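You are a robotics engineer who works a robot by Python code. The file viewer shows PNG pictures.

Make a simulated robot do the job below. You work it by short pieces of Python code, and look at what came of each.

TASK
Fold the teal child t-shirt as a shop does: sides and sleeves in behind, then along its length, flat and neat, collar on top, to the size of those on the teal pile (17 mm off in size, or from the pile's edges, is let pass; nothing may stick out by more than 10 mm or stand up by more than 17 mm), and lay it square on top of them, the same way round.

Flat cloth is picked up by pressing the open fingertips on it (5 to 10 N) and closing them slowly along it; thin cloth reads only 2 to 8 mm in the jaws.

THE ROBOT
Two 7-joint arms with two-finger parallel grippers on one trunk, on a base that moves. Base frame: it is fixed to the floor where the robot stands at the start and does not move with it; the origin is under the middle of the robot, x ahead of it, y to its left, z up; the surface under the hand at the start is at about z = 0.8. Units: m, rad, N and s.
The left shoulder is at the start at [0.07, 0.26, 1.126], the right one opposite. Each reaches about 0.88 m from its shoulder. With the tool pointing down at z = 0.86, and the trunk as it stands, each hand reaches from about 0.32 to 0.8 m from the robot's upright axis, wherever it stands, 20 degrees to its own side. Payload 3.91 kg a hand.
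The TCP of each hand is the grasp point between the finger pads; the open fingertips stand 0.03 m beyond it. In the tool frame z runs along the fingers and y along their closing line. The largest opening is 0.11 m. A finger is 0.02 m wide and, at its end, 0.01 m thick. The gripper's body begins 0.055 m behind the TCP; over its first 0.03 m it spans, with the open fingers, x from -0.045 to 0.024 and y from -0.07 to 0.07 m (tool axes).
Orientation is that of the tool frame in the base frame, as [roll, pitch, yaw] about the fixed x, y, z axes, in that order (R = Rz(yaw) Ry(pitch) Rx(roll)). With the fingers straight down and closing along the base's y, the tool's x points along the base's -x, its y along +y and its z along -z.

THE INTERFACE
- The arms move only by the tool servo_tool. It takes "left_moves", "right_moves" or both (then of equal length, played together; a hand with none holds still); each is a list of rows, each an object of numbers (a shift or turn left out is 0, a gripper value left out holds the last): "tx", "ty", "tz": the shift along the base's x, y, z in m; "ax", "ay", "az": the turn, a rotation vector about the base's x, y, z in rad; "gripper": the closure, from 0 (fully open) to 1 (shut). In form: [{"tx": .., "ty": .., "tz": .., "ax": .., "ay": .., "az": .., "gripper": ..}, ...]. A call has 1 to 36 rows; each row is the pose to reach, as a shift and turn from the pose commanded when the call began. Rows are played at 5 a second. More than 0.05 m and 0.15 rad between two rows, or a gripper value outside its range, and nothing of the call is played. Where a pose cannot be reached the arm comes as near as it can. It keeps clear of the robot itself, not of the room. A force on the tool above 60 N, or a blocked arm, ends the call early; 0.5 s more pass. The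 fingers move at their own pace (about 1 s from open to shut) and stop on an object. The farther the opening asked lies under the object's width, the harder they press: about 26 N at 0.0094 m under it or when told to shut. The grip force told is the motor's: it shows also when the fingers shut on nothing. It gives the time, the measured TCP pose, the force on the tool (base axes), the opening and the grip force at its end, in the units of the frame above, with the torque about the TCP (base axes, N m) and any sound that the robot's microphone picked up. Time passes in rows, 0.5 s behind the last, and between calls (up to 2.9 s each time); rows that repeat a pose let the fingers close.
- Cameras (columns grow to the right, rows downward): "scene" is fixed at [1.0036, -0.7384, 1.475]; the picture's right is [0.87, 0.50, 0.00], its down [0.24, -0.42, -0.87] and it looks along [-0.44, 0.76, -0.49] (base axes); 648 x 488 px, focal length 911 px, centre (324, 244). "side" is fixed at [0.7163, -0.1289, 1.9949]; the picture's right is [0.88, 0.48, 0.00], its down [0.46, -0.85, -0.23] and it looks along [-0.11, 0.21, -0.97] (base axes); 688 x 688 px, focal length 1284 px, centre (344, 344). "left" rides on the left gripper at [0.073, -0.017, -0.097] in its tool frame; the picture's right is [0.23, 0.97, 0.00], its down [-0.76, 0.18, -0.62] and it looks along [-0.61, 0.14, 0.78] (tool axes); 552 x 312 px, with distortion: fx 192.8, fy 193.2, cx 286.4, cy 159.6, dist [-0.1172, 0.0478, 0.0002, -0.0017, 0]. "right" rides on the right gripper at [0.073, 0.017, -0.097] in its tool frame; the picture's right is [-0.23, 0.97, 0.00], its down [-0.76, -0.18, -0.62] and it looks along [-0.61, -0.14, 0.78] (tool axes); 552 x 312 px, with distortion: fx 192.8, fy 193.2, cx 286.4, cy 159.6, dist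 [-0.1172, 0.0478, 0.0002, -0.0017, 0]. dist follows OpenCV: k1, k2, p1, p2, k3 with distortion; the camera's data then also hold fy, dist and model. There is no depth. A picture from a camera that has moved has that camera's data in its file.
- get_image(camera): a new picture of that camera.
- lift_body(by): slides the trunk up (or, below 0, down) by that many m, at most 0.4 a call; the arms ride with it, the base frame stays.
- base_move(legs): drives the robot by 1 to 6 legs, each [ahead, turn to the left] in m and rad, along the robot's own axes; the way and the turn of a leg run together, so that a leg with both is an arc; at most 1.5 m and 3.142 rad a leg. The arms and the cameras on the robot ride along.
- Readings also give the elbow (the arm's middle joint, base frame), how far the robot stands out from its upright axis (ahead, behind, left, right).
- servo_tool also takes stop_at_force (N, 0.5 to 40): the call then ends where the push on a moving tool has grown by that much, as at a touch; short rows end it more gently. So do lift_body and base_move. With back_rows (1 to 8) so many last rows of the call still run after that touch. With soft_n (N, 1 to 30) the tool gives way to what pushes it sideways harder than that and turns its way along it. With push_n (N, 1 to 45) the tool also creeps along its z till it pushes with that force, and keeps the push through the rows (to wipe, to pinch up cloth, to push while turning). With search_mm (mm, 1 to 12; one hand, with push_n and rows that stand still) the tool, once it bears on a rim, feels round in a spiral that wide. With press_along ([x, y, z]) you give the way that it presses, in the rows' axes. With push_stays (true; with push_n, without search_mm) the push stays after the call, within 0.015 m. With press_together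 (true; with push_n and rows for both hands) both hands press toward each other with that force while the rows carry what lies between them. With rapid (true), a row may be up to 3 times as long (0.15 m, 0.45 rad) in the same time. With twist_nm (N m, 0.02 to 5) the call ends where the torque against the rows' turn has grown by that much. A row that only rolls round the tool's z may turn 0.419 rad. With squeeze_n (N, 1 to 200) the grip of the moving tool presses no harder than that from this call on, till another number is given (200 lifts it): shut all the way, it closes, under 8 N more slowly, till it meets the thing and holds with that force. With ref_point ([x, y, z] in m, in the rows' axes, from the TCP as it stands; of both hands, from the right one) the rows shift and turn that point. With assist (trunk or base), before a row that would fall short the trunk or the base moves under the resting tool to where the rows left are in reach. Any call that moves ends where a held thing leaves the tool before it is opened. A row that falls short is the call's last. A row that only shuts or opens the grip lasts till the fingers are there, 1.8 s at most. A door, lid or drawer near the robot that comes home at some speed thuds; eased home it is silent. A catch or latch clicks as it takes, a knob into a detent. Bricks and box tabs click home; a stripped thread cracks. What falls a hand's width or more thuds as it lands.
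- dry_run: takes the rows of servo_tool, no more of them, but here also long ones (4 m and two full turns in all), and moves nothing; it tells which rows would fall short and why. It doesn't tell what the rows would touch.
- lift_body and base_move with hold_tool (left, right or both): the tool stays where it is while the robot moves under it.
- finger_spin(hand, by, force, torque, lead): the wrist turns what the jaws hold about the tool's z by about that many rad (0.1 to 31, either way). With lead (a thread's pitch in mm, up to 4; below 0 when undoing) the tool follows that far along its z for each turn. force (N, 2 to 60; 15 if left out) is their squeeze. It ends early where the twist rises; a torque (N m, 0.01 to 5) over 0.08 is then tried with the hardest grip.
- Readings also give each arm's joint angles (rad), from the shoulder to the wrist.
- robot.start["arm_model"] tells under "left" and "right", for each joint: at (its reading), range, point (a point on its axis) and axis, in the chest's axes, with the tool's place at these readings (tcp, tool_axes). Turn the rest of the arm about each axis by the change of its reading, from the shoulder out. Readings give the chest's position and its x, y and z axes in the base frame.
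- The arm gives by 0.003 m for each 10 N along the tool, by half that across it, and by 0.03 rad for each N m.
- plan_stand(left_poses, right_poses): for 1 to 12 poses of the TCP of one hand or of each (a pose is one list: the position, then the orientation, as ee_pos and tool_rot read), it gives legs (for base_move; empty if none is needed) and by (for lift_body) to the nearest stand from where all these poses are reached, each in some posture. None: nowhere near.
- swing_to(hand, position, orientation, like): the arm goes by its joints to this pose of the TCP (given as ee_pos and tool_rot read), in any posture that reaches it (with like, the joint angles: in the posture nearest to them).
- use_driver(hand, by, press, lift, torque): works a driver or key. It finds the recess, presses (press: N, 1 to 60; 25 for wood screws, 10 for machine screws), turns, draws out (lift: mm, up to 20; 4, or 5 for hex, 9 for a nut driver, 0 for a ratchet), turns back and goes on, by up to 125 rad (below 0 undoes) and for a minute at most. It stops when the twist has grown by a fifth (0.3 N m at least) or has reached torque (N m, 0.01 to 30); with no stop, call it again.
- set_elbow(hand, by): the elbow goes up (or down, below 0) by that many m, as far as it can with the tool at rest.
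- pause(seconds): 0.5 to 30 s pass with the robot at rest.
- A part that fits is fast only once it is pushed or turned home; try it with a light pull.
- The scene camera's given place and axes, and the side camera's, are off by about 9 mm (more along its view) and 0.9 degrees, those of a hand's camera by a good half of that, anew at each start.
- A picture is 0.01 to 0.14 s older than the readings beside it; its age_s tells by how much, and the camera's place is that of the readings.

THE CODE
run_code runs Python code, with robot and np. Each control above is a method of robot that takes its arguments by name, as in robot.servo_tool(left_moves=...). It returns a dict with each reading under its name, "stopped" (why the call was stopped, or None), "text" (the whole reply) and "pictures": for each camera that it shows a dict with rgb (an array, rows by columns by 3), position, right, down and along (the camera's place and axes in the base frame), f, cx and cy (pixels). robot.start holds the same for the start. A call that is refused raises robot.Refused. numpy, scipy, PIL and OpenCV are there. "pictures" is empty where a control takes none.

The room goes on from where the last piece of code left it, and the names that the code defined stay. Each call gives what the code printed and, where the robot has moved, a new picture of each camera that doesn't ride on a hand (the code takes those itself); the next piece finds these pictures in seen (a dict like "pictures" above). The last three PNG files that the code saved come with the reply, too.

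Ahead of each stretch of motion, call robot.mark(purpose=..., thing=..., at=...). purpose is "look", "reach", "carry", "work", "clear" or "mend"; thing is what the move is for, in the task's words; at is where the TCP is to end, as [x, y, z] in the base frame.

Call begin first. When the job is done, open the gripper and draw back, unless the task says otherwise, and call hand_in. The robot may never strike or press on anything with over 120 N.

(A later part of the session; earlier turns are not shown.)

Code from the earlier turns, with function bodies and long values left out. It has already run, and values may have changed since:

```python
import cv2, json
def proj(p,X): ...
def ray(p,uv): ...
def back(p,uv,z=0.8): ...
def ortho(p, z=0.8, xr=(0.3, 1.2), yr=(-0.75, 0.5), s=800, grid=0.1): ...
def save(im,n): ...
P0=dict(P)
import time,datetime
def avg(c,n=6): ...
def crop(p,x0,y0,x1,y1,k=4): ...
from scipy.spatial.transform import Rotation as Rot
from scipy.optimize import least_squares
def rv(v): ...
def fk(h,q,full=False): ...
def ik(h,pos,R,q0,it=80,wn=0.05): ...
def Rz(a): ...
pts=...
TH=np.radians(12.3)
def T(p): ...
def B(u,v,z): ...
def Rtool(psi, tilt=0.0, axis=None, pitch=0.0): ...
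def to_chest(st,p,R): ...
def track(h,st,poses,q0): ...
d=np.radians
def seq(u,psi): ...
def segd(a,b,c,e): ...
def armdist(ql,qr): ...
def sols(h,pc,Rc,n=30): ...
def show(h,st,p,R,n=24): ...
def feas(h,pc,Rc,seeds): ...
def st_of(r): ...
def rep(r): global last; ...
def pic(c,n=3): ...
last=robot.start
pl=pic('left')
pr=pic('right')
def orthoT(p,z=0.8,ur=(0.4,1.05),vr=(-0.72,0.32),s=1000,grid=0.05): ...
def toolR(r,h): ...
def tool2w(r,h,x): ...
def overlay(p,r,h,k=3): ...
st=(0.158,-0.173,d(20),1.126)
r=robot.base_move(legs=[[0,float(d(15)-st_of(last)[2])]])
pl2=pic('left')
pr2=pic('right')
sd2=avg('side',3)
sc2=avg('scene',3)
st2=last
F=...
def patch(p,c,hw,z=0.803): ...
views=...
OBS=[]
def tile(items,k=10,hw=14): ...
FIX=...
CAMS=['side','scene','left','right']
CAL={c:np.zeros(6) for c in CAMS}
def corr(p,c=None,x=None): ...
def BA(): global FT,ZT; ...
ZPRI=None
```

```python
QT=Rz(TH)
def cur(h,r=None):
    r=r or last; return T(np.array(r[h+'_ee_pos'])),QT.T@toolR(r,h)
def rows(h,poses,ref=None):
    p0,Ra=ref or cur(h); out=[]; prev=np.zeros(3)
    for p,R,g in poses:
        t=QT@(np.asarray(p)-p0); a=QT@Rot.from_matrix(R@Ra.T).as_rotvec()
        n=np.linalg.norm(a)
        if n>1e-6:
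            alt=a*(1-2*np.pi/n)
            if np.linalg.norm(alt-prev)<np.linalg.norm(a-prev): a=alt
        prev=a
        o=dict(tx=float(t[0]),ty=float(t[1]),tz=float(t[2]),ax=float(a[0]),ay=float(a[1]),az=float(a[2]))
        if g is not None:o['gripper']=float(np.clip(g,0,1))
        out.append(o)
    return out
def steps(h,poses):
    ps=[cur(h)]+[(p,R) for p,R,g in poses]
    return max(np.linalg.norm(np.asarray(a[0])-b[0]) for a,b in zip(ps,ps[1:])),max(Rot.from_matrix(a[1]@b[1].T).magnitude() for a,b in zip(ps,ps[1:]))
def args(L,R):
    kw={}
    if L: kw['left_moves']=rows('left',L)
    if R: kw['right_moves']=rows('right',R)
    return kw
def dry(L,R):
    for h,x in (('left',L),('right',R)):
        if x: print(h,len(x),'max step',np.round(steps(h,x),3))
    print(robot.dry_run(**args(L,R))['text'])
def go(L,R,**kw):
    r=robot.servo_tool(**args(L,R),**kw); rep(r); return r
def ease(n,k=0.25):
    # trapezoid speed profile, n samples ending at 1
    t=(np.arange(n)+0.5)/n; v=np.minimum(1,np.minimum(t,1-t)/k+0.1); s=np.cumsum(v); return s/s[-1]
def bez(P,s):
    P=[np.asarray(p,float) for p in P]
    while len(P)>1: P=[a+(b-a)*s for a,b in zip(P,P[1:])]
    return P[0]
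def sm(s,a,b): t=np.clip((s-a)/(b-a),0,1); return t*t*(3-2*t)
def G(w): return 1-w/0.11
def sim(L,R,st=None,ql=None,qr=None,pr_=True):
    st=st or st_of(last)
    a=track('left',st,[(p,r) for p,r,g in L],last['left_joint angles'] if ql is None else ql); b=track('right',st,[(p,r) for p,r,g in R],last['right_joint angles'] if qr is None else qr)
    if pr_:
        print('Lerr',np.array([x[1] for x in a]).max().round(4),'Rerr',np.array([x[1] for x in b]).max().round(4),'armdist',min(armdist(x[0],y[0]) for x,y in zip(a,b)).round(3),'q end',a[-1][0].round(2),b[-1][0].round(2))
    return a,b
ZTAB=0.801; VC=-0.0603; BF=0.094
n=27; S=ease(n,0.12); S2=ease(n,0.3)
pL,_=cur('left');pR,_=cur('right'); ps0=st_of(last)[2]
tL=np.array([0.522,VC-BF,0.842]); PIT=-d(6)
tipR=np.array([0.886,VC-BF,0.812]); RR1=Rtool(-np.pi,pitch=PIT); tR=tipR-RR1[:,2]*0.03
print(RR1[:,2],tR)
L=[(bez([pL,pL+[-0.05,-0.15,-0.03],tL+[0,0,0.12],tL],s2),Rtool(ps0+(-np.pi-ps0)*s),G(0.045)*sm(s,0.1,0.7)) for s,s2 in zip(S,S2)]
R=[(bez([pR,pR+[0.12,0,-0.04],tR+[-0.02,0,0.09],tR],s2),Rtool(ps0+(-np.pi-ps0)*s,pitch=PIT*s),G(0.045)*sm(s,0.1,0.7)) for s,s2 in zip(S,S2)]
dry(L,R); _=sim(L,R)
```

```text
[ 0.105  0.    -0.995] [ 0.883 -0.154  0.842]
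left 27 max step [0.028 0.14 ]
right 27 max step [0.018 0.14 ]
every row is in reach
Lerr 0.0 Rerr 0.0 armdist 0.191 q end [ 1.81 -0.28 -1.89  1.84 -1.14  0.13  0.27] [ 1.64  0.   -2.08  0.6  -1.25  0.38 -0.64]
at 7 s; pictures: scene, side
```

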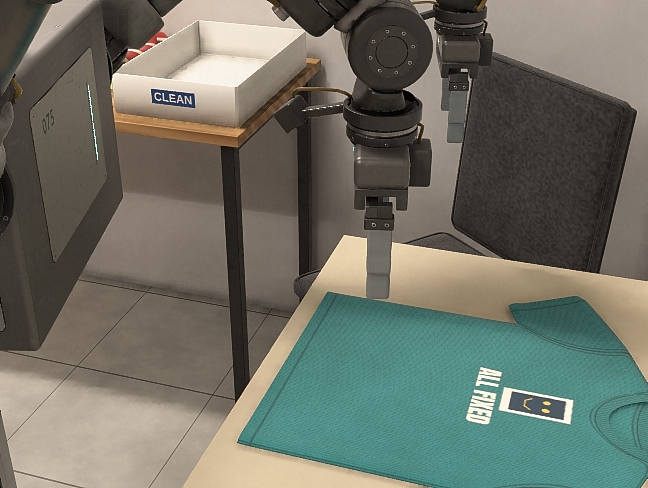

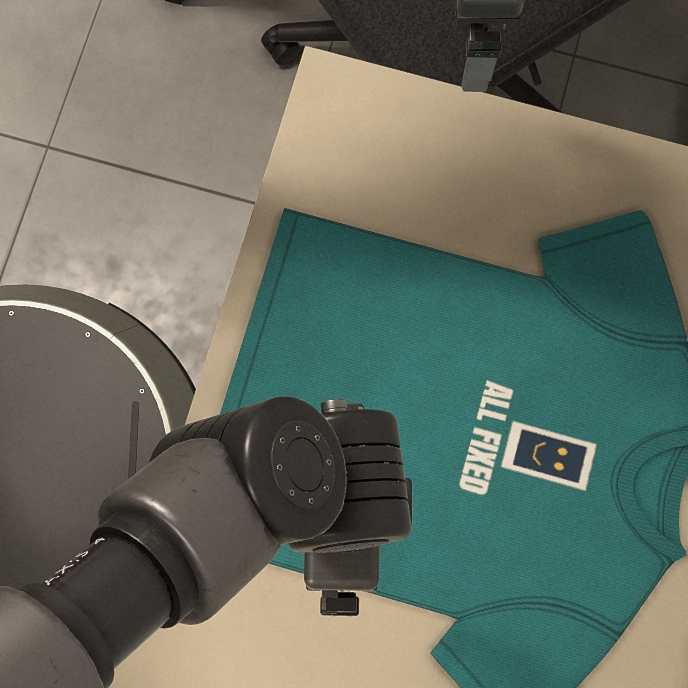

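```python
ST=st_of(last)
def r2t(x,y,z,st=None):
    st=st or ST; c,s=np.cos(st[2]),np.sin(st[2]); return np.array([st[0]+c*x-s*y,st[1]+s*x+c*y,z])
def t2r(p,st=None):
    st=st or ST; c,s=np.cos(st[2]),np.sin(st[2]); a,b=p[0]-st[0],p[1]-st[1]; return np.array([c*a+s*b,-s*a+c*b,p[2]])
def linepose(M,al,tau,span,pit=0,g=1.0,psiL=-np.pi,psiR=-np.pi):
    # M: fingertip midpoint (table), al: direction hem->shoulder (table), tau>0 leans to the line's right side
    e=np.array([np.cos(al),np.sin(al),0]); out=[]
    for sg,pp,ps in ((-1,0,psiL),(1,pit,psiR)):
        R=Rz(al)@Rtool(ps,tau,pitch=pp); out.append((M+sg*e*span/2-R[:,2]*0.03,R,g))
    return out
SPAN=0.364
def pathB1(n=32,htop=0.36,xtop=0.76):
    M0=np.array([0.704,VC-BF,ZTAB+0.002]); M1=r2t(xtop,-0.01,ZTAB+htop); o=[]
    for s in ease(n,0.2):
        M=bez([M0,M0+[0,0.07,0.16],r2t(0.56,-0.01,ZTAB+htop+0.01),M1],s)
        o.append(linepose(M,(ST[2]-np.pi/2)*sm(s,0.15,0.85),d(60)*sm(s,0.1,0.8),SPAN,PIT))
    return [a for a,b in o],[b for a,b in o]
a,b=sim(L,R)
L1,R1=pathB1(); a1,b1=sim(L1,R1,ql=a[-1][0],qr=b[-1][0])
print(np.array([x[1] for x in a1]),np.array([x[1] for x in b1]))
o=[linepose(r2t(0.76+(0.413-0.76)*s,-0.01,ZTAB+0.36-0.35*s),ST[2]-np.pi/2,d(60-20*s),SPAN,PIT) for s in np.linspace(0,1,15)]
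a2,b2=sim([x for x,y in o],[y for x,y in o],ql=a1[-1][0],qr=b1[-1][0])
key=[(0.42,0.04,30),(0.5,0.06,10),(0.58,0.0,0),(0.5,0.08,0),(0.42,0.16,0),(0.5,0.08,-20),(0.56,0.01,-35)]
o=[linepose(r2t(x,-0.01,ZTAB+h),ST[2]-np.pi/2,d(t),SPAN,0) for x,h,t in key]
a3,b3=sim([x for x,y in o],[y for x,y in o],ql=a2[-1][0],qr=b2[-1][0])
print(np.array([x[1] for x in a3]),np.array([x[1] for x in b3]))
print(np.array([x[0] for x in a1[::4]+a2[::4]+a3]));print(np.array([x[0] for x in b1[::4]+b2[::4]+b3]))
```

```text
Lerr 0.0 Rerr 0.0 armdist 0.191 q end [ 1.81 -0.28 -1.89  1.84 -1.14  0.13  0.27] [ 1.64  0.   -2.08  0.6  -1.25  0.38 -0.64]
Lerr 0.0 Rerr 0.0 armdist 0.17 q end [ 2.14  0.38 -1.84  1.49 -1.07 -0.41 -2.07] [ 2.16  0.34 -1.88  1.47 -1.15 -0.43  1.13]
[0. 0. 0. 0. 0. 0. 0. 0. 0. 0. 0. 0. 0. 0. 0. 0. 0. 0. 0. 0. 0. 0. 0. 0. 0. 0. 0. 0. 0. 0. 0. 0.] [0. 0. 0. 0. 0. 0. 0. 0. 0. 0. 0. 0. 0. 0. 0. 0. 0. 0. 0. 0. 0. 0. 0. 0. 0. 0. 0. 0. 0. 0. 0. 0.]
Lerr 0.0518 Rerr 0.0482 armdist 0.2 q end [ 1.83 -0.39 -2.56  2.5  -1.46 -0.96  0.2 ] [ 1.83 -0.39 -2.56  2.5  -1.46 -0.85  2.99]
Lerr 0.1198 Rerr 0.1238 armdist 0.14 q end [ 1.78 -0.13 -2.56  0.89 -0.83  1.46 -2.11] [ 1.78 -0.11 -2.56  0.9  -0.87  1.45  0.96]
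[0.026 0.    0.    0.    0.    0.    0.12 ] [0.034 0.    0.    0.    0.    0.    0.124]
[[ 1.795 -0.275 -1.897  1.835 -1.142  0.11   0.268]
 [ 1.903 -0.216 -1.859  1.911 -1.125  0.19   0.292]
 [ 2.138 -0.173 -1.849  1.959 -1.119  0.405  0.23 ]
 [ 2.407 -0.169 -1.945  2.01  -1.183  0.516 -0.157]
 [ 2.552 -0.086 -2.067  2.138 -1.251  0.216 -0.599]
 [ 2.49   0.17  -2.13   2.133 -1.247 -0.28  -1.098]
 [ 2.302  0.406 -1.968  1.874 -1.149 -0.429 -1.706]
 [ 2.183  0.395 -1.878  1.592 -1.094 -0.409 -1.982]
 [ 2.133  0.381 -1.837  1.489 -1.078 -0.41  -2.076]
 [ 2.143  0.429 -1.941  1.954 -1.196 -0.51  -1.65 ]
 [ 2.143  0.296 -2.152  2.315 -1.24  -0.636 -1.152]
 [ 2.036 -0.171 -2.5    2.503 -1.29  -0.88  -0.403]
 [ 2.008  0.04  -2.323  2.503 -1.187 -0.673 -0.705]
 [ 1.98   0.389 -2.092  2.054 -1.092  0.001 -1.534]
 [ 1.78   0.281 -2.104  1.478 -1.115  0.243 -1.943]
 [ 1.963  0.393 -2.011  1.896 -1.19   0.254 -1.67 ]
 [ 2.183  0.453 -1.921  2.211 -1.188  0.398 -1.404]
 [ 1.95   0.248 -2.17   1.53  -1.219  0.716 -1.947]
 [ 1.775 -0.134 -2.556  0.886 -0.829  1.458 -2.114]]
[[ 1.63  -0.004 -2.095  0.591 -1.242  0.382 -0.643]
 [ 1.704 -0.072 -2.211  0.549 -1.249  0.535 -0.615]
 [ 1.842 -0.031 -2.196  0.642 -1.226  0.633 -0.496]
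 [ 1.945  0.34  -1.864  1.153 -1.15   0.326 -0.029]
 [ 2.012  0.63  -1.721  1.696 -1.08  -0.097  0.592]
 [ 2.2    0.571 -1.851  1.98  -1.198 -0.442  1.253]
 [ 2.322  0.386 -2.008  1.865 -1.225 -0.427  1.488]
 [ 2.214  0.355 -1.937  1.573 -1.164 -0.416  1.23 ]
 [ 2.152  0.347 -1.875  1.465 -1.159 -0.433  1.125]
 [ 2.197  0.369 -2.035  1.944 -1.241 -0.485  1.59 ]
 [ 2.187  0.218 -2.232  2.308 -1.273 -0.586  2.097]
 [ 2.046 -0.225 -2.536  2.503 -1.301 -0.79   2.802]
 [ 2.017  0.101 -2.368  2.503 -1.155 -0.714  2.373]
 [ 1.989  0.44  -2.112  2.07  -1.086 -0.005  1.569]
 [ 1.781  0.326 -2.103  1.493 -1.122  0.233  1.166]
 [ 1.966  0.442 -2.017  1.911 -1.2    0.247  1.435]
 [ 2.192  0.506 -1.937  2.228 -1.201  0.396  1.696]
 [ 1.952  0.289 -2.176  1.543 -1.237  0.704  1.157]
 [ 1.779 -0.108 -2.556  0.896 -0.87   1.449  0.962]]
at 7 s; pictures: none, as the robot has not moved
```

```python
robot.mark(purpose='reach',thing='teal child t-shirt, right fold line at hem and shoulder',at=B(*tL).tolist())
r=go(L,R)
pl3=pic('left');pr3=pic('right'); st3=last
save(crop(pl3,0,0,552,312,2),'a.png');save(crop(pr3,0,0,552,312,2),'b.png')
save(np.hstack([orthoT(corr(pl3),0.804,(0.45,0.65),(-0.28,-0.04),2500,0.02),orthoT(corr(pr3),0.804,(0.8,1.0),(-0.28,-0.04),2500,0.02)]),'c.png')
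```

```text
t=12.9 stopped=None stand [ 0.158 -0.168  0.259  1.126]
  left T [ 0.522 -0.153  0.841] rot [-3.141, 0.002, 0.218] F [0.3, 0.1, 0.1] w 0.0451 g 0.1 q [ 1.94 -0.31 -2.03  1.87 -0.92  0.18  0.33]
  right T [ 0.883 -0.154  0.841] rot [3.14, -0.106, 0.213] F [-0.1, 0.0, 0.2] w 0.0451 g 0.0 q [ 1.63 -0.01 -2.07  0.57 -1.27  0.36 -0.66]
at 13 s; pictures: scene, side, a.png, b.png, c.png
```

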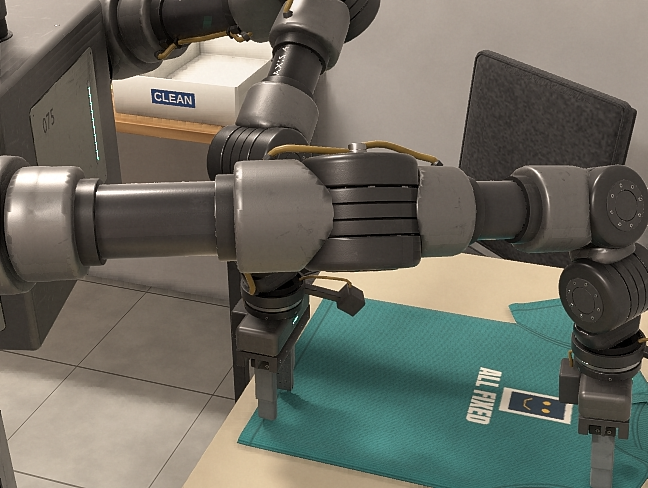

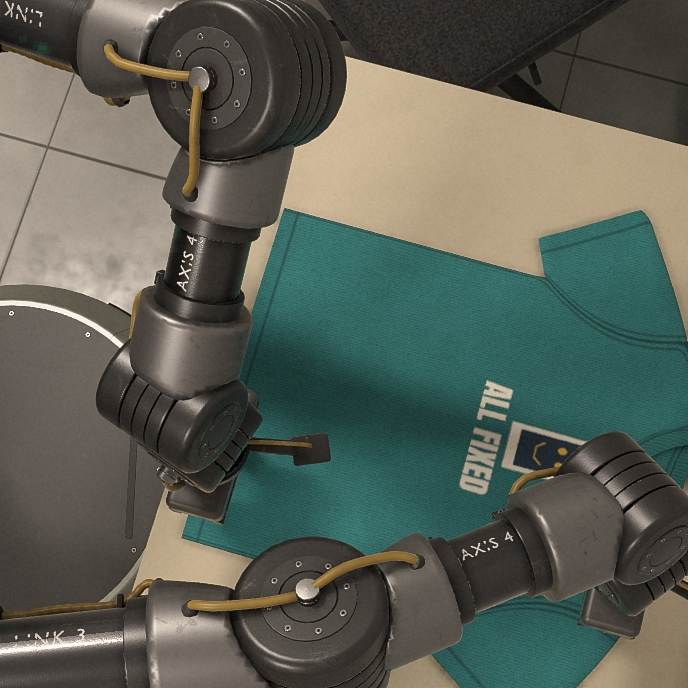

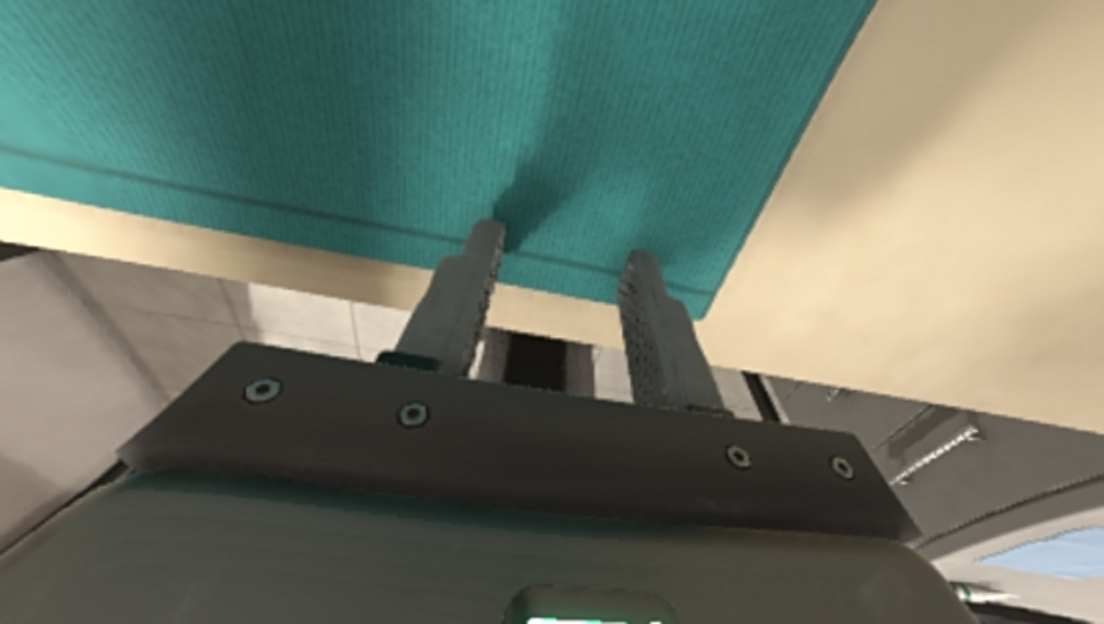

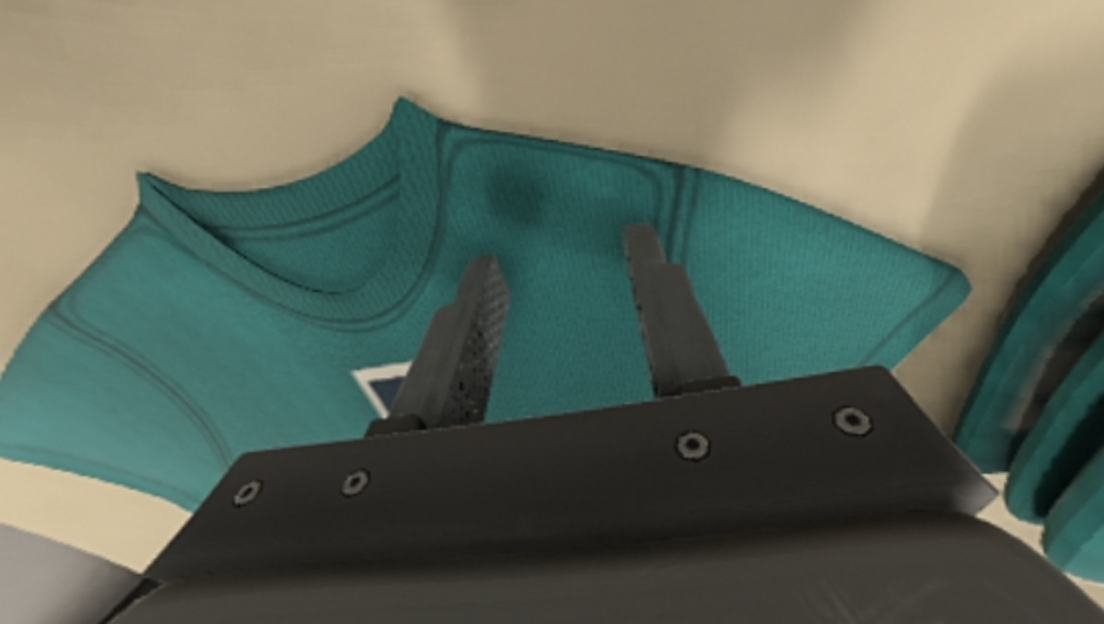

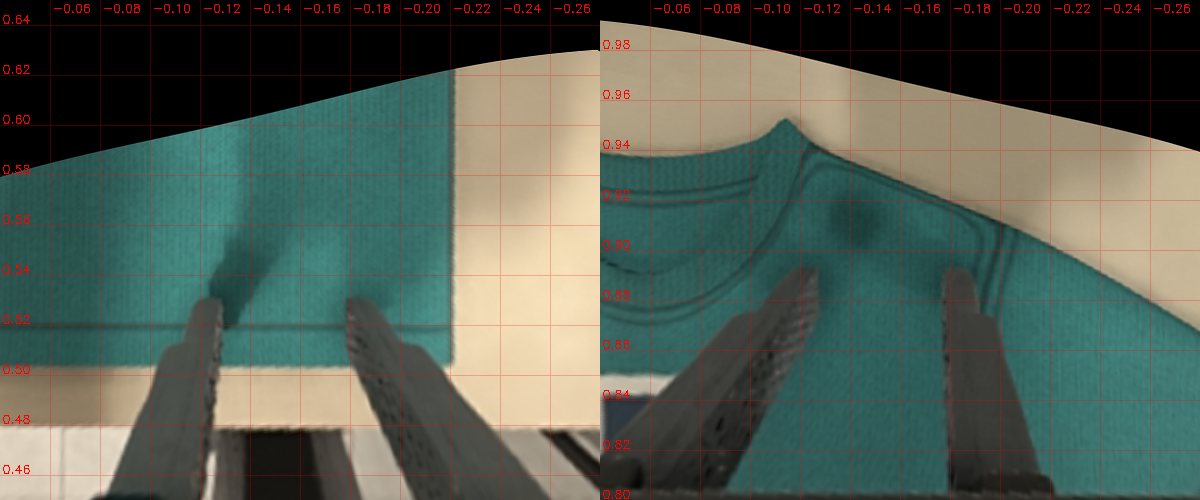

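```python
def pinch_rows(w0,nw=8,nc=10):
    return [dict(gripper=G(w0))]*nw+[dict(gripper=G(w0*(1-(i+1)/nc))) for i in range(nc)]+[dict(gripper=1.0)]*2
robot.mark(purpose='work',thing='teal child t-shirt, pinch the right fold line',at=B(0.522,-0.153,0.832).tolist())
t0=time.time()
r=robot.servo_tool(left_moves=pinch_rows(0.045),right_moves=pinch_rows(0.045),push_n=7); rep(r); print(r['text']); print(time.time()-t0)
pl4=pic('left');pr4=pic('right'); st4=last
save(crop(pl4,0,0,552,312,2),'a.png');save(crop(pr4,0,0,552,312,2),'b.png')
save(crop(avg('scene',3),200,330,400,488,5),'c.png')
```

```text
t=23.7 stopped=None stand [ 0.158 -0.168  0.259  1.126]
  left T [ 0.521 -0.155  0.833] rot [3.142, 0.0, 0.215] F [0.1, -0.7, 7.6] w 0.0059 g 3.8 q [ 1.92 -0.32 -2.05  1.86 -0.92  0.16  0.32]
  right T [ 0.884 -0.154  0.833] rot [-3.136, -0.108, 0.211] F [0.2, -0.5, 7.0] w 0.0039 g 26.7 q [ 1.61 -0.02 -2.08  0.54 -1.25  0.37 -0.67]
clock: 23.7
left_ee_pos: [0.5424, -0.0401, 0.8326]
left_tool_rot: [3.142, 0.0, 0.215]
left_ft_force: [0.1, -0.7, 7.6]
left_mean force: [0.5, -0.05, 6.37]
left_torque: [-0.06, 0.02, 0.01]
left_width: 0.0059
left_grip_force: 3.8
left_joint angles: [1.916, -0.319, -2.046, 1.859, -0.923, 0.161, 0.321]
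left_elbow: [0.498, 0.152, 1.232]
right_ee_pos: [0.8962, 0.0374, 0.8327]
right_tool_rot: [-3.136, -0.108, 0.211]
right_ft_force: [0.2, -0.5, 7.0]
right_mean force: [-0.15, -0.4, 6.39]
right_torque: [0.0, 0.06, 0.01]
right_width: 0.0039
right_grip_force: 26.7
right_joint angles: [1.611, -0.021, -2.079, 0.539, -1.251, 0.374, -0.67]
right_elbow: [0.692, -0.131, 1.127]
left joints allow a turn about the tool's z of: [1.396, -2.793]
right joints allow a turn about the tool's z of: [3.84, -2.793]
trunk travel left (down, up): [-0.636, 0.304]
robot x, y, heading: [0.1898, -0.1309, 0.474]
stands out: [0.79, 0.28, 0.33, 0.33]
chest position: [0.1899, -0.1362, 1.1264]
chest axes: [[0.8893, 0.4574, 0.0012], [-0.4574, 0.8893, -0.0001], [-0.0011, -0.0005, 1.0]]
129.23170399665833
at 24 s; pictures: scene, side, a.png, b.png, c.png
```

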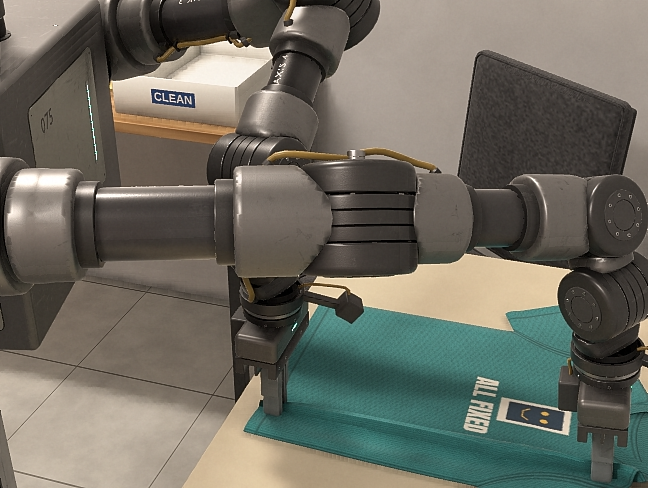

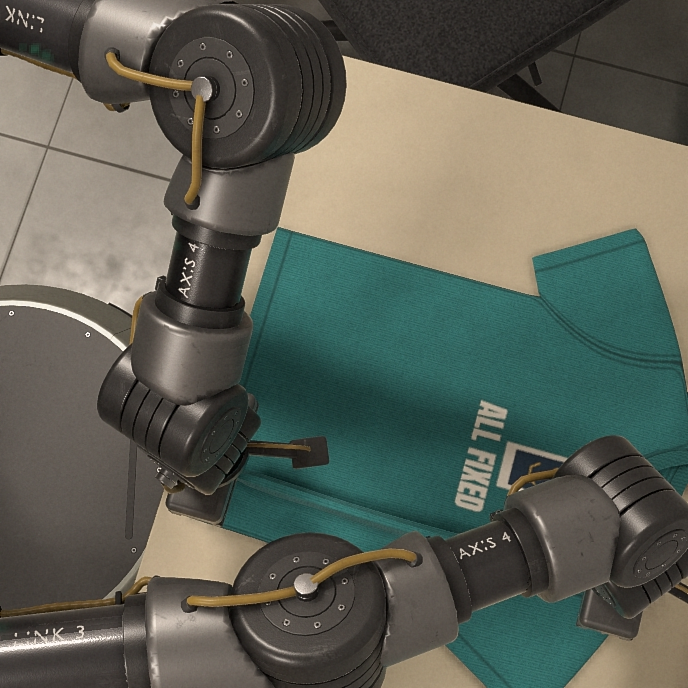

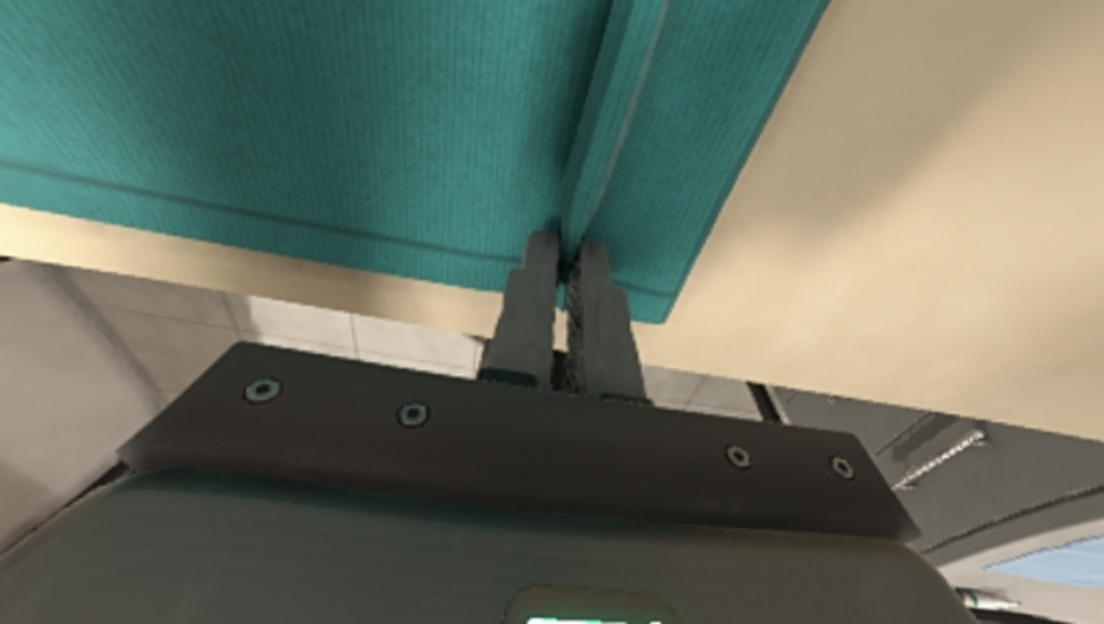

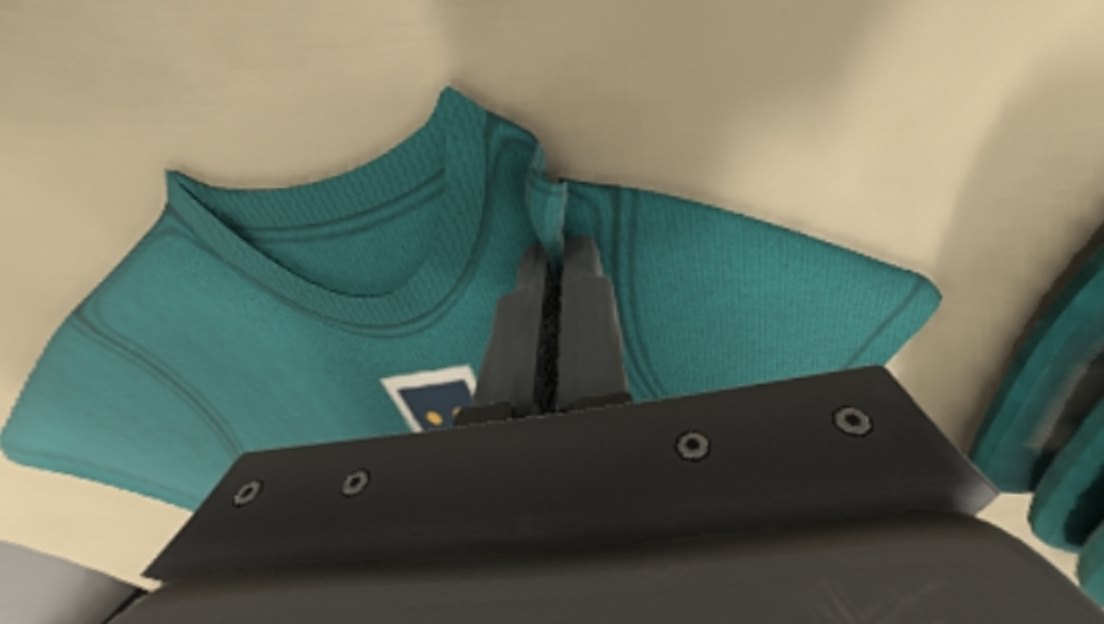

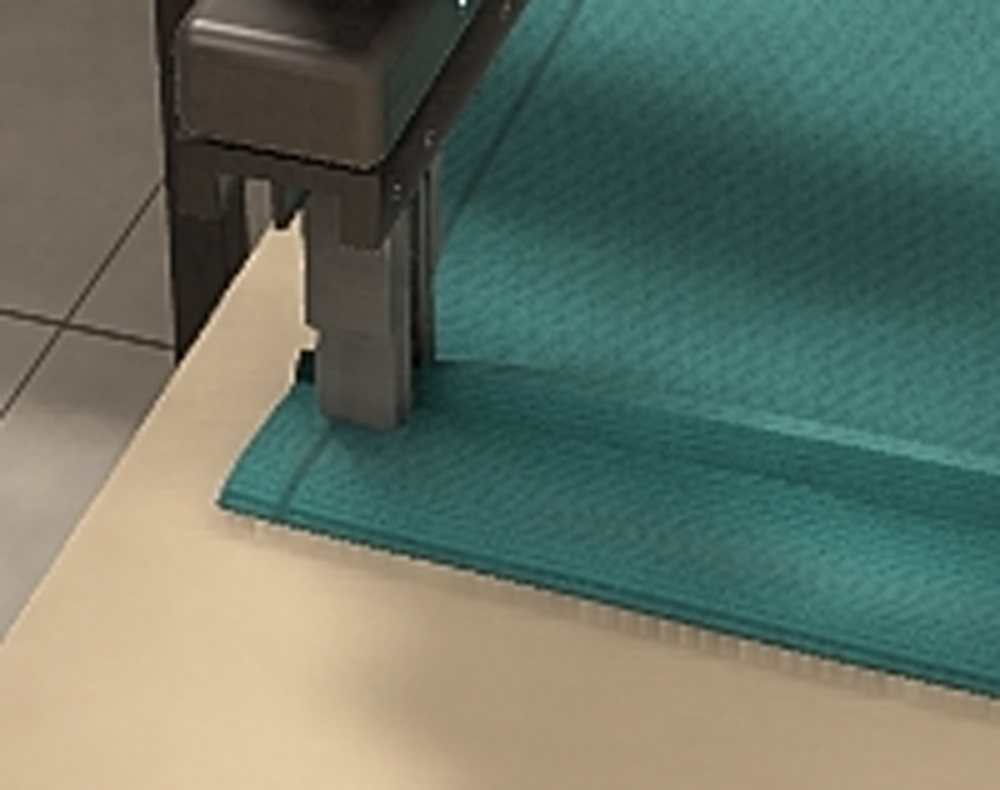

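```python
robot.mark(purpose='work',thing='teal child t-shirt, fold the right side in behind',at=B(0.521,-0.155,0.973).tolist())
r=robot.lift_body(by=0.14); rep(r)
pl5=pic('left');pr5=pic('right'); st5=last
save(crop(pl5,0,0,552,312,2),'a.png');save(crop(pr5,0,0,552,312,2),'b.png')
```

```text
t=25.9 stopped=None stand [ 0.158 -0.168  0.259  1.266]
  left T [ 0.523 -0.154  0.969] rot [-3.14, 0.004, 0.215] F [0.7, 0.2, -0.2] w 0.0056 g 3.2 q [ 1.91 -0.32 -2.05  1.86 -0.92  0.16  0.32]
  right T [ 0.885 -0.154  0.968] rot [-3.138, -0.105, 0.213] F [-0.5, -0.5, -0.3] w 0.0039 g 26.0 q [ 1.6  -0.02 -2.08  0.53 -1.25  0.37 -0.67]
at 26 s; pictures: scene, side, a.png, b.png
```

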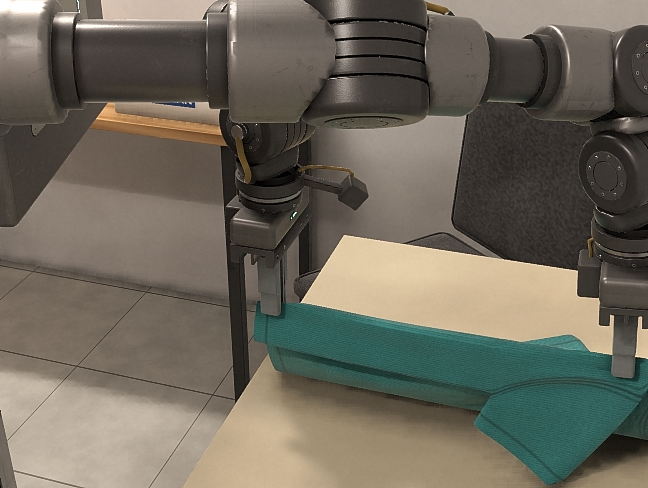

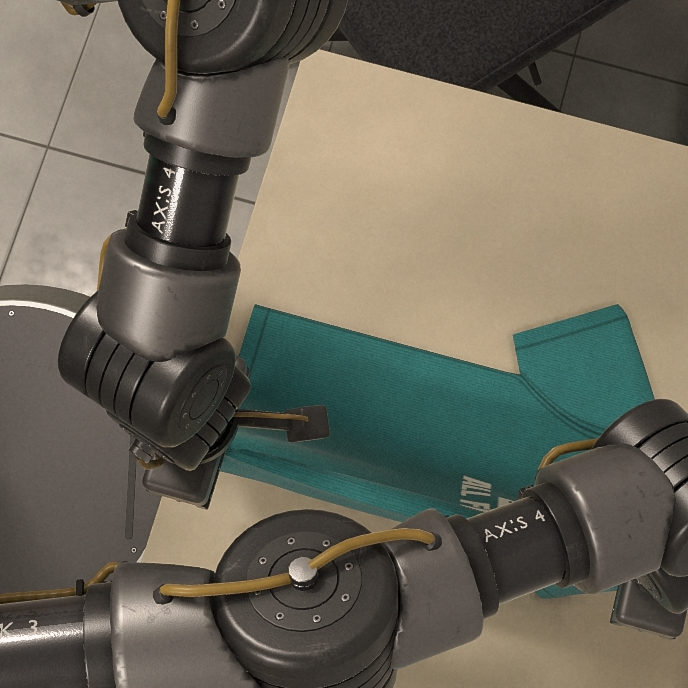

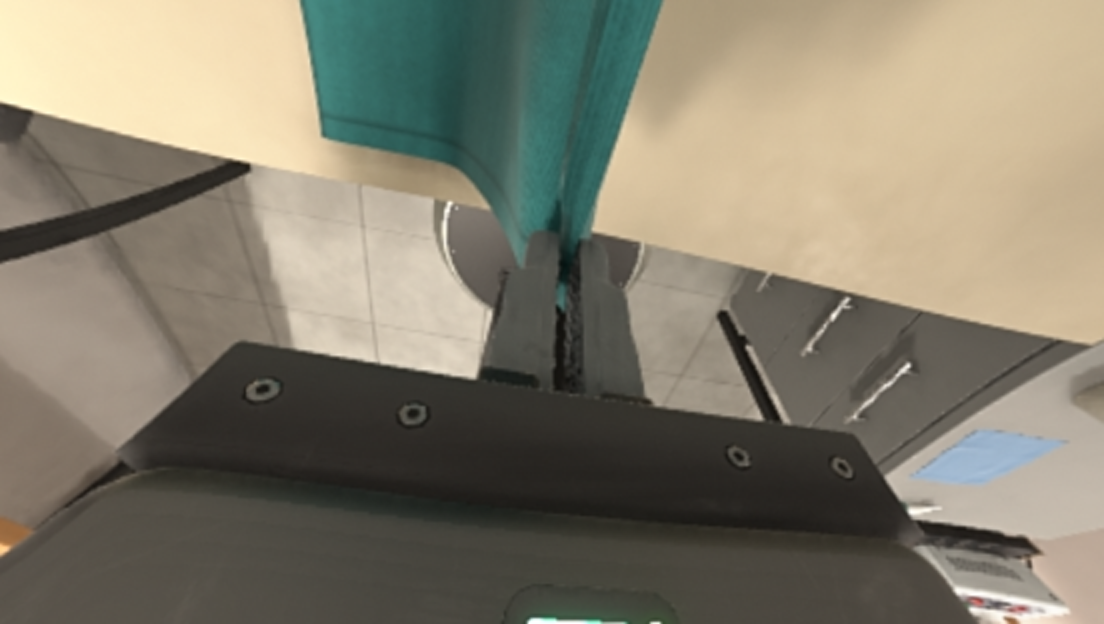

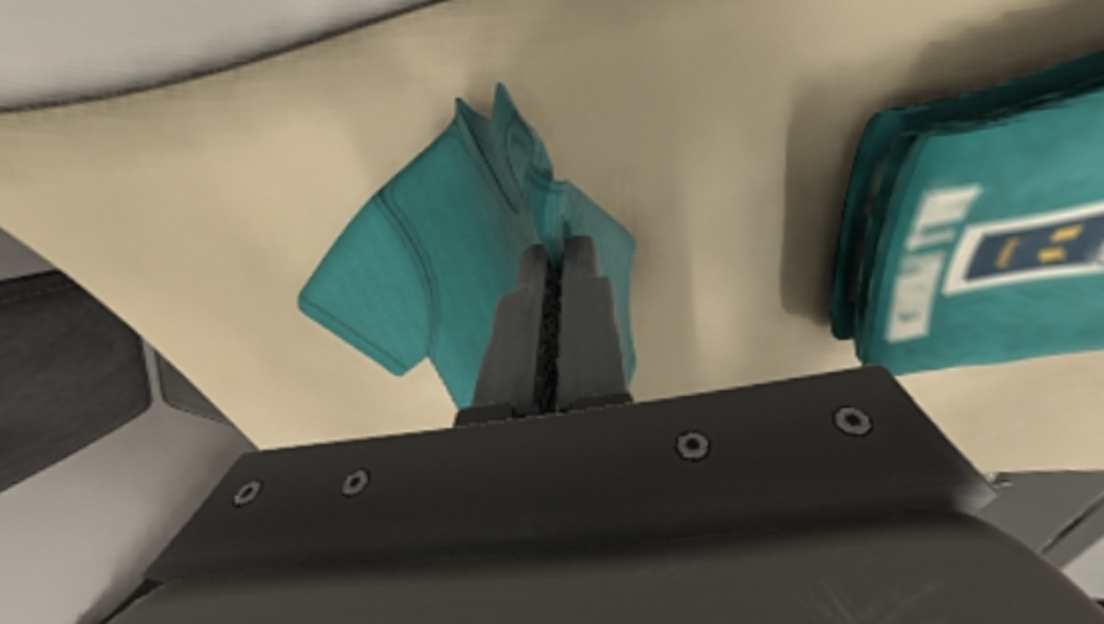

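```python
r=robot.servo_tool(left_moves=[dict(gripper=1.0)]); rep(r)
save(crop(avg('scene',3),230,270,648,488,3),'c.png')
```

```text
t=26.7 stopped=None stand [ 0.158 -0.168  0.259  1.266]
  left T [ 0.522 -0.154  0.97 ] rot [-3.14, 0.002, 0.215] F [0.7, 0.2, -0.2] w 0.0056 g 3.4 q [ 1.91 -0.32 -2.05  1.86 -0.92  0.16  0.32]
  right T [ 0.884 -0.154  0.968] rot [-3.138, -0.105, 0.211] F [-0.3, 0.0, -0.3] w 0.0039 g 26.5 q [ 1.61 -0.02 -2.08  0.53 -1.25  0.37 -0.67]
at 27 s; pictures: scene, side, c.png
```

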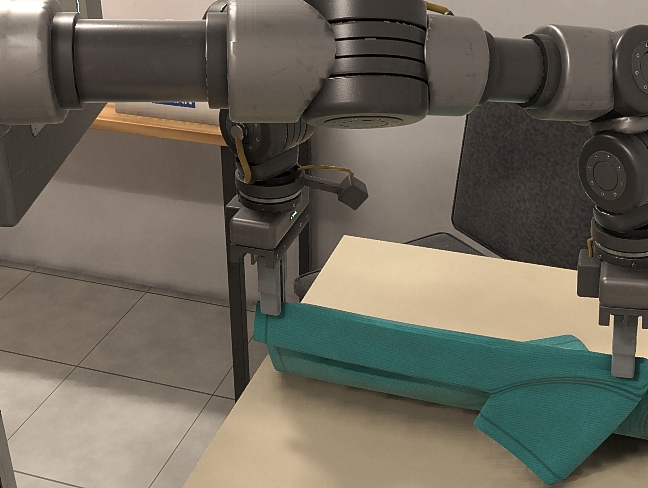

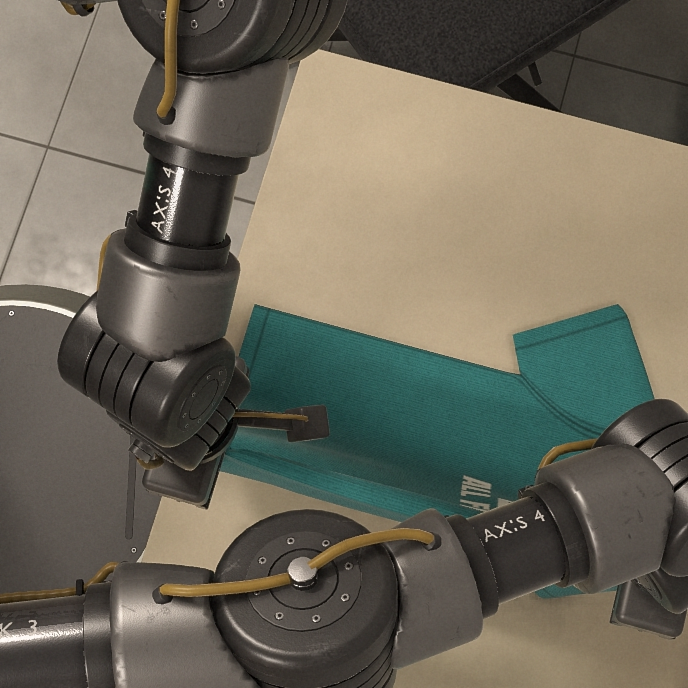

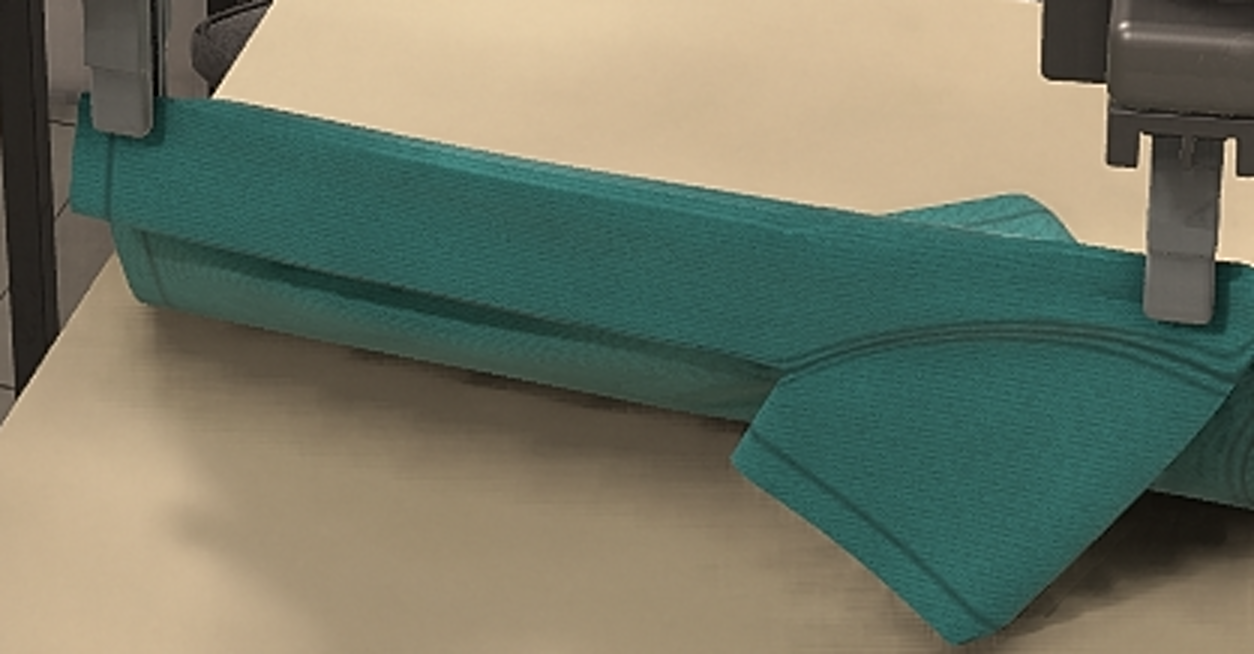

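```python
ST=st_of(last); SPAN=0.365
def tip(h,r=None): p,R=cur(h,r); return p+R[:,2]*0.03
M0=(tip('left')+tip('right'))/2; print(M0,np.linalg.norm(tip('left')-tip('right')))
M1=r2t(0.755,-0.01,ZTAB+0.355); o=[]
for s in ease(30,0.25):
    M=bez([M0,M0+[-0.01,0.05,0.2],r2t(0.56,-0.02,ZTAB+0.37),M1],s)
    o.append(linepose(M,(ST[2]-np.pi/2)*sm(s,0.15,0.92),d(45)*sm(s,0.1,0.85),SPAN,PIT*(1-0*s),None))
L=[a for a,b in o];R=[b for a,b in o]
dry(L,R); a,b=sim(L,R)
print('max u of right cam',max((p+Rm@np.array([0.1,0.017,-0.11]))[0] for p,Rm,g in R),'tip',max((p+Rm[:,2]*0.03)[0] for p,Rm,g in R))
o=[linepose(r2t(0.755+(0.413-0.755)*s,-0.01,ZTAB+0.355-0.345*s),ST[2]-np.pi/2,d(45-5*s),SPAN,PIT) for s in np.linspace(0,1,15)]
a2,b2=sim([x for x,y in o],[y for x,y in o],ql=a[-1][0],qr=b[-1][0])
```

```text
[ 0.705 -0.154  0.939] 0.3649309621238674
left 30 max step [0.029 0.125]
right 30 max step [0.019 0.125]
every row is in reach
Lerr 0.0 Rerr 0.0 armdist 0.175 q end [ 1.95  0.36 -1.88  1.43 -1.07 -0.32 -2.09] [ 1.96  0.32 -1.91  1.4  -1.15 -0.34  1.1 ]
max u of right cam 0.9718759967706914 tip 0.9366752828364407
Lerr 0.1025 Rerr 0.1215 armdist 0.169 q end [ 1.43 -0.34 -2.56  2.26 -1.46 -1.09 -0.02] [ 1.43 -0.39 -2.56  2.27 -1.46 -0.99  2.99]
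at 27 s; pictures: scene, side
```

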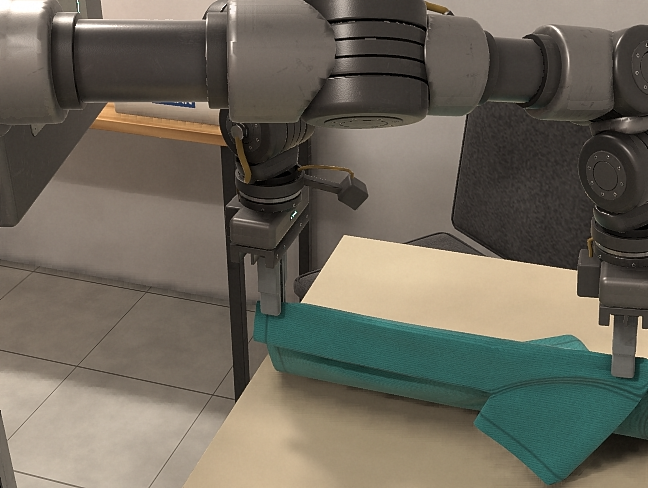

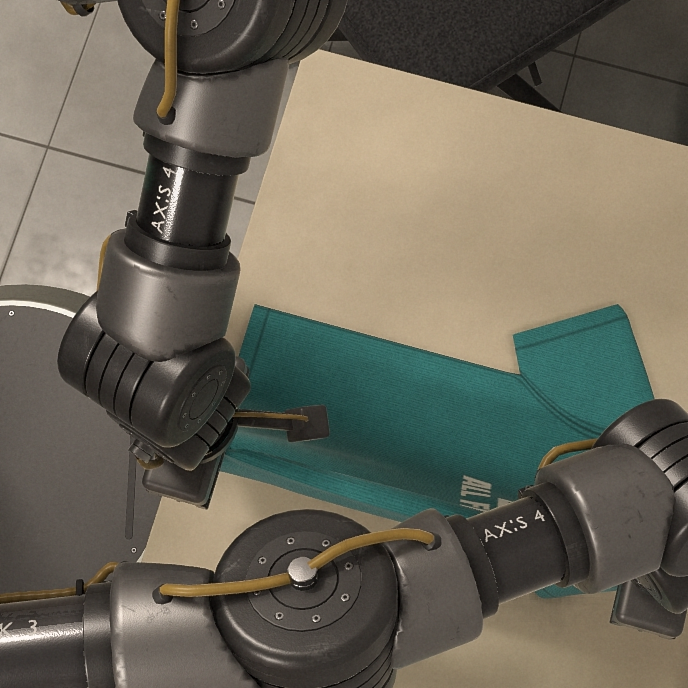

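```python
def cont(h,q,pc,Rc,n=6):
    p0,Ra=fk(h,q); a=Rot.from_matrix(Rc@Ra.T).as_rotvec()
    for s in np.linspace(1/n,1,n): q,e,an=ik(h,p0+(pc-p0)*s,rv(a*s)@Ra,q,it=25)
    return q,e,an
qref=np.array([1.9,0.35,-2.05,1.6,-1.0,0.3,-1.8])
for zc in (1.126,1.2,1.266,1.35):
    print('trunk',zc,' tilt 45..-45 (+ leans to the robot)')
    for x in np.arange(0.64,0.35,-0.04):
        row=''
        for t in (45,40,30,20,10,0,-10,-20,-30,-40,-45):
            Rc=Rz(-np.pi/2)@Rtool(-np.pi,d(t)); pc=np.array([x,0.175,ZTAB+0.008-zc])-Rc[:,2]*0.03
            q,e,an=cont('left',qref,pc,Rc,4); row+='  #' if e<0.001 and an<0.005 else '  .'
        print(' %.2f'%x,row)
```

```text
trunk 1.126  tilt 45..-45 (+ leans to the robot)
 0.64   #  #  #  #  #  #  #  .  .  .  .
 0.60   #  #  #  #  #  #  #  #  .  .  .
 0.56   #  #  #  #  #  #  #  #  .  .  .
 0.52   #  #  #  #  #  #  #  #  #  .  .
 0.48   #  #  #  #  #  #  #  #  #  #  .
 0.44   .  .  #  #  #  #  #  #  #  #  #
 0.40   .  .  .  .  #  #  #  #  #  #  #
 0.36   .  .  .  .  .  #  #  #  #  #  #
trunk 1.2  tilt 45..-45 (+ leans to the robot)
 0.64   #  #  #  #  #  #  #  .  .  .  .
 0.60   #  #  #  #  #  #  #  .  .  .  .
 0.56   #  #  #  #  #  #  #  #  .  .  .
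 0.52   #  #  #  #  #  #  #  #  #  .  .
 0.48   .  #  #  #  #  #  #  #  #  #  .
 0.44   .  .  #  #  #  #  #  #  #  #  #
 0.40   .  .  #  #  #  #  #  #  #  #  #
 0.36   .  .  .  #  #  #  #  #  #  #  #
trunk 1.266  tilt 45..-45 (+ leans to the robot)
 0.64   #  #  #  #  #  #  .  .  .  .  .
 0.60   #  #  #  #  #  #  #  .  .  .  .
 0.56   #  #  #  #  #  #  #  #  .  .  .
 0.52   #  #  #  #  #  #  #  #  #  .  .
 0.48   #  #  #  #  #  #  #  #  #  .  .
 0.44   .  .  #  #  #  #  #  #  #  #  .
 0.40   .  .  #  #  #  #  #  #  #  #  #
 0.36   .  .  .  #  #  #  #  #  #  #  #
trunk 1.35  tilt 45..-45 (+ leans to the robot)
 0.64   #  #  #  #  #  #  .  .  .  .  .
 0.60   #  #  #  #  #  #  #  .  .  .  .
 0.56   #  #  #  #  #  #  #  .  .  .  .
 0.52   #  #  #  #  #  #  #  #  .  .  .
 0.48   #  #  #  #  #  #  #  #  #  .  .
 0.44   #  #  #  #  #  #  #  #  #  .  .
 0.40   #  #  #  #  #  #  #  #  #  #  #
 0.36   .  #  #  #  #  #  #  #  #  #  #
at 27 s; pictures: none, as the robot has not moved
```

```python
robot.mark(purpose='work',thing='teal child t-shirt, lift by the right fold line and turn collar to the right',at=B(*L[-1][0]).tolist())
r=robot.lift_body(by=0.085); rep(r)
ST=st_of(last)
M0=(tip('left')+tip('right'))/2; print(M0)
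o=[]
for s in ease(26,0.25):
    M=bez([M0,M0+[-0.01,0.04,0.14],r2t(0.58,-0.02,ZTAB+0.365),M1],s)
    o.append(linepose(M,(ST[2]-np.pi/2)*sm(s,0.08,0.95),d(45)*sm(s,0.05,0.9),SPAN,PIT,None))
L=[a for a,b in o];R=[b for a,b in o]
txt=robot.dry_run(**args(L,R))['text']; print(txt,steps('left',L),steps('right',R)); a,b=sim(L,R)
if 'every row is in reach' in txt and r['stopped'] is None:
    r=go(L,R)
    pl6=pic('left');pr6=pic('right'); st6=last
    save(crop(pl6,0,0,552,312,2),'a.png');save(crop(pr6,0,0,552,312,2),'b.png')
```

```text
t=28.3 stopped=None stand [ 0.158 -0.168  0.259  1.351]
  left T [ 0.523 -0.155  1.054] rot [-3.14, 0.004, 0.215] F [0.9, -0.2, -0.1] w 0.0056 g 3.2 q [ 1.91 -0.32 -2.05  1.86 -0.92  0.16  0.32]
  right T [ 0.885 -0.154  1.053] rot [-3.138, -0.105, 0.211] F [-0.4, 0.1, -0.3] w 0.0039 g 25.5 q [ 1.61 -0.02 -2.08  0.53 -1.25  0.38 -0.67]
[ 0.705 -0.155  1.024]
every row is in reach (np.float64(0.03154012358331042), 0.12723041160246606) (np.float64(0.0143070269428747), 0.12723041160246604)
Lerr 0.0 Rerr 0.0 armdist 0.185 q end [ 1.77  0.38 -1.84  1.45 -1.   -0.48 -2.14] [ 1.76  0.35 -1.83  1.42 -1.11 -0.53  1.05]
t=35.4 stopped=None stand [ 0.158 -0.168  0.259  1.351]
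  left T [0.822 0.187 1.178] rot [-2.358, 0.0, -1.096] F [0.4, -0.4, -0.1] w 0.0036 g 26.0 q [ 1.94  0.3  -2.2   1.49 -0.79 -0.33 -1.96]
  right T [ 0.915 -0.163  1.178] rot [-2.36, -0.077, -1.166] F [-0.2, -0.6, 0.1] w 0.0036 g 26.2 q [ 1.76  0.34 -1.82  1.4  -1.12 -0.52  1.04]
at 36 s; pictures: scene, side, a.png, b.png
```

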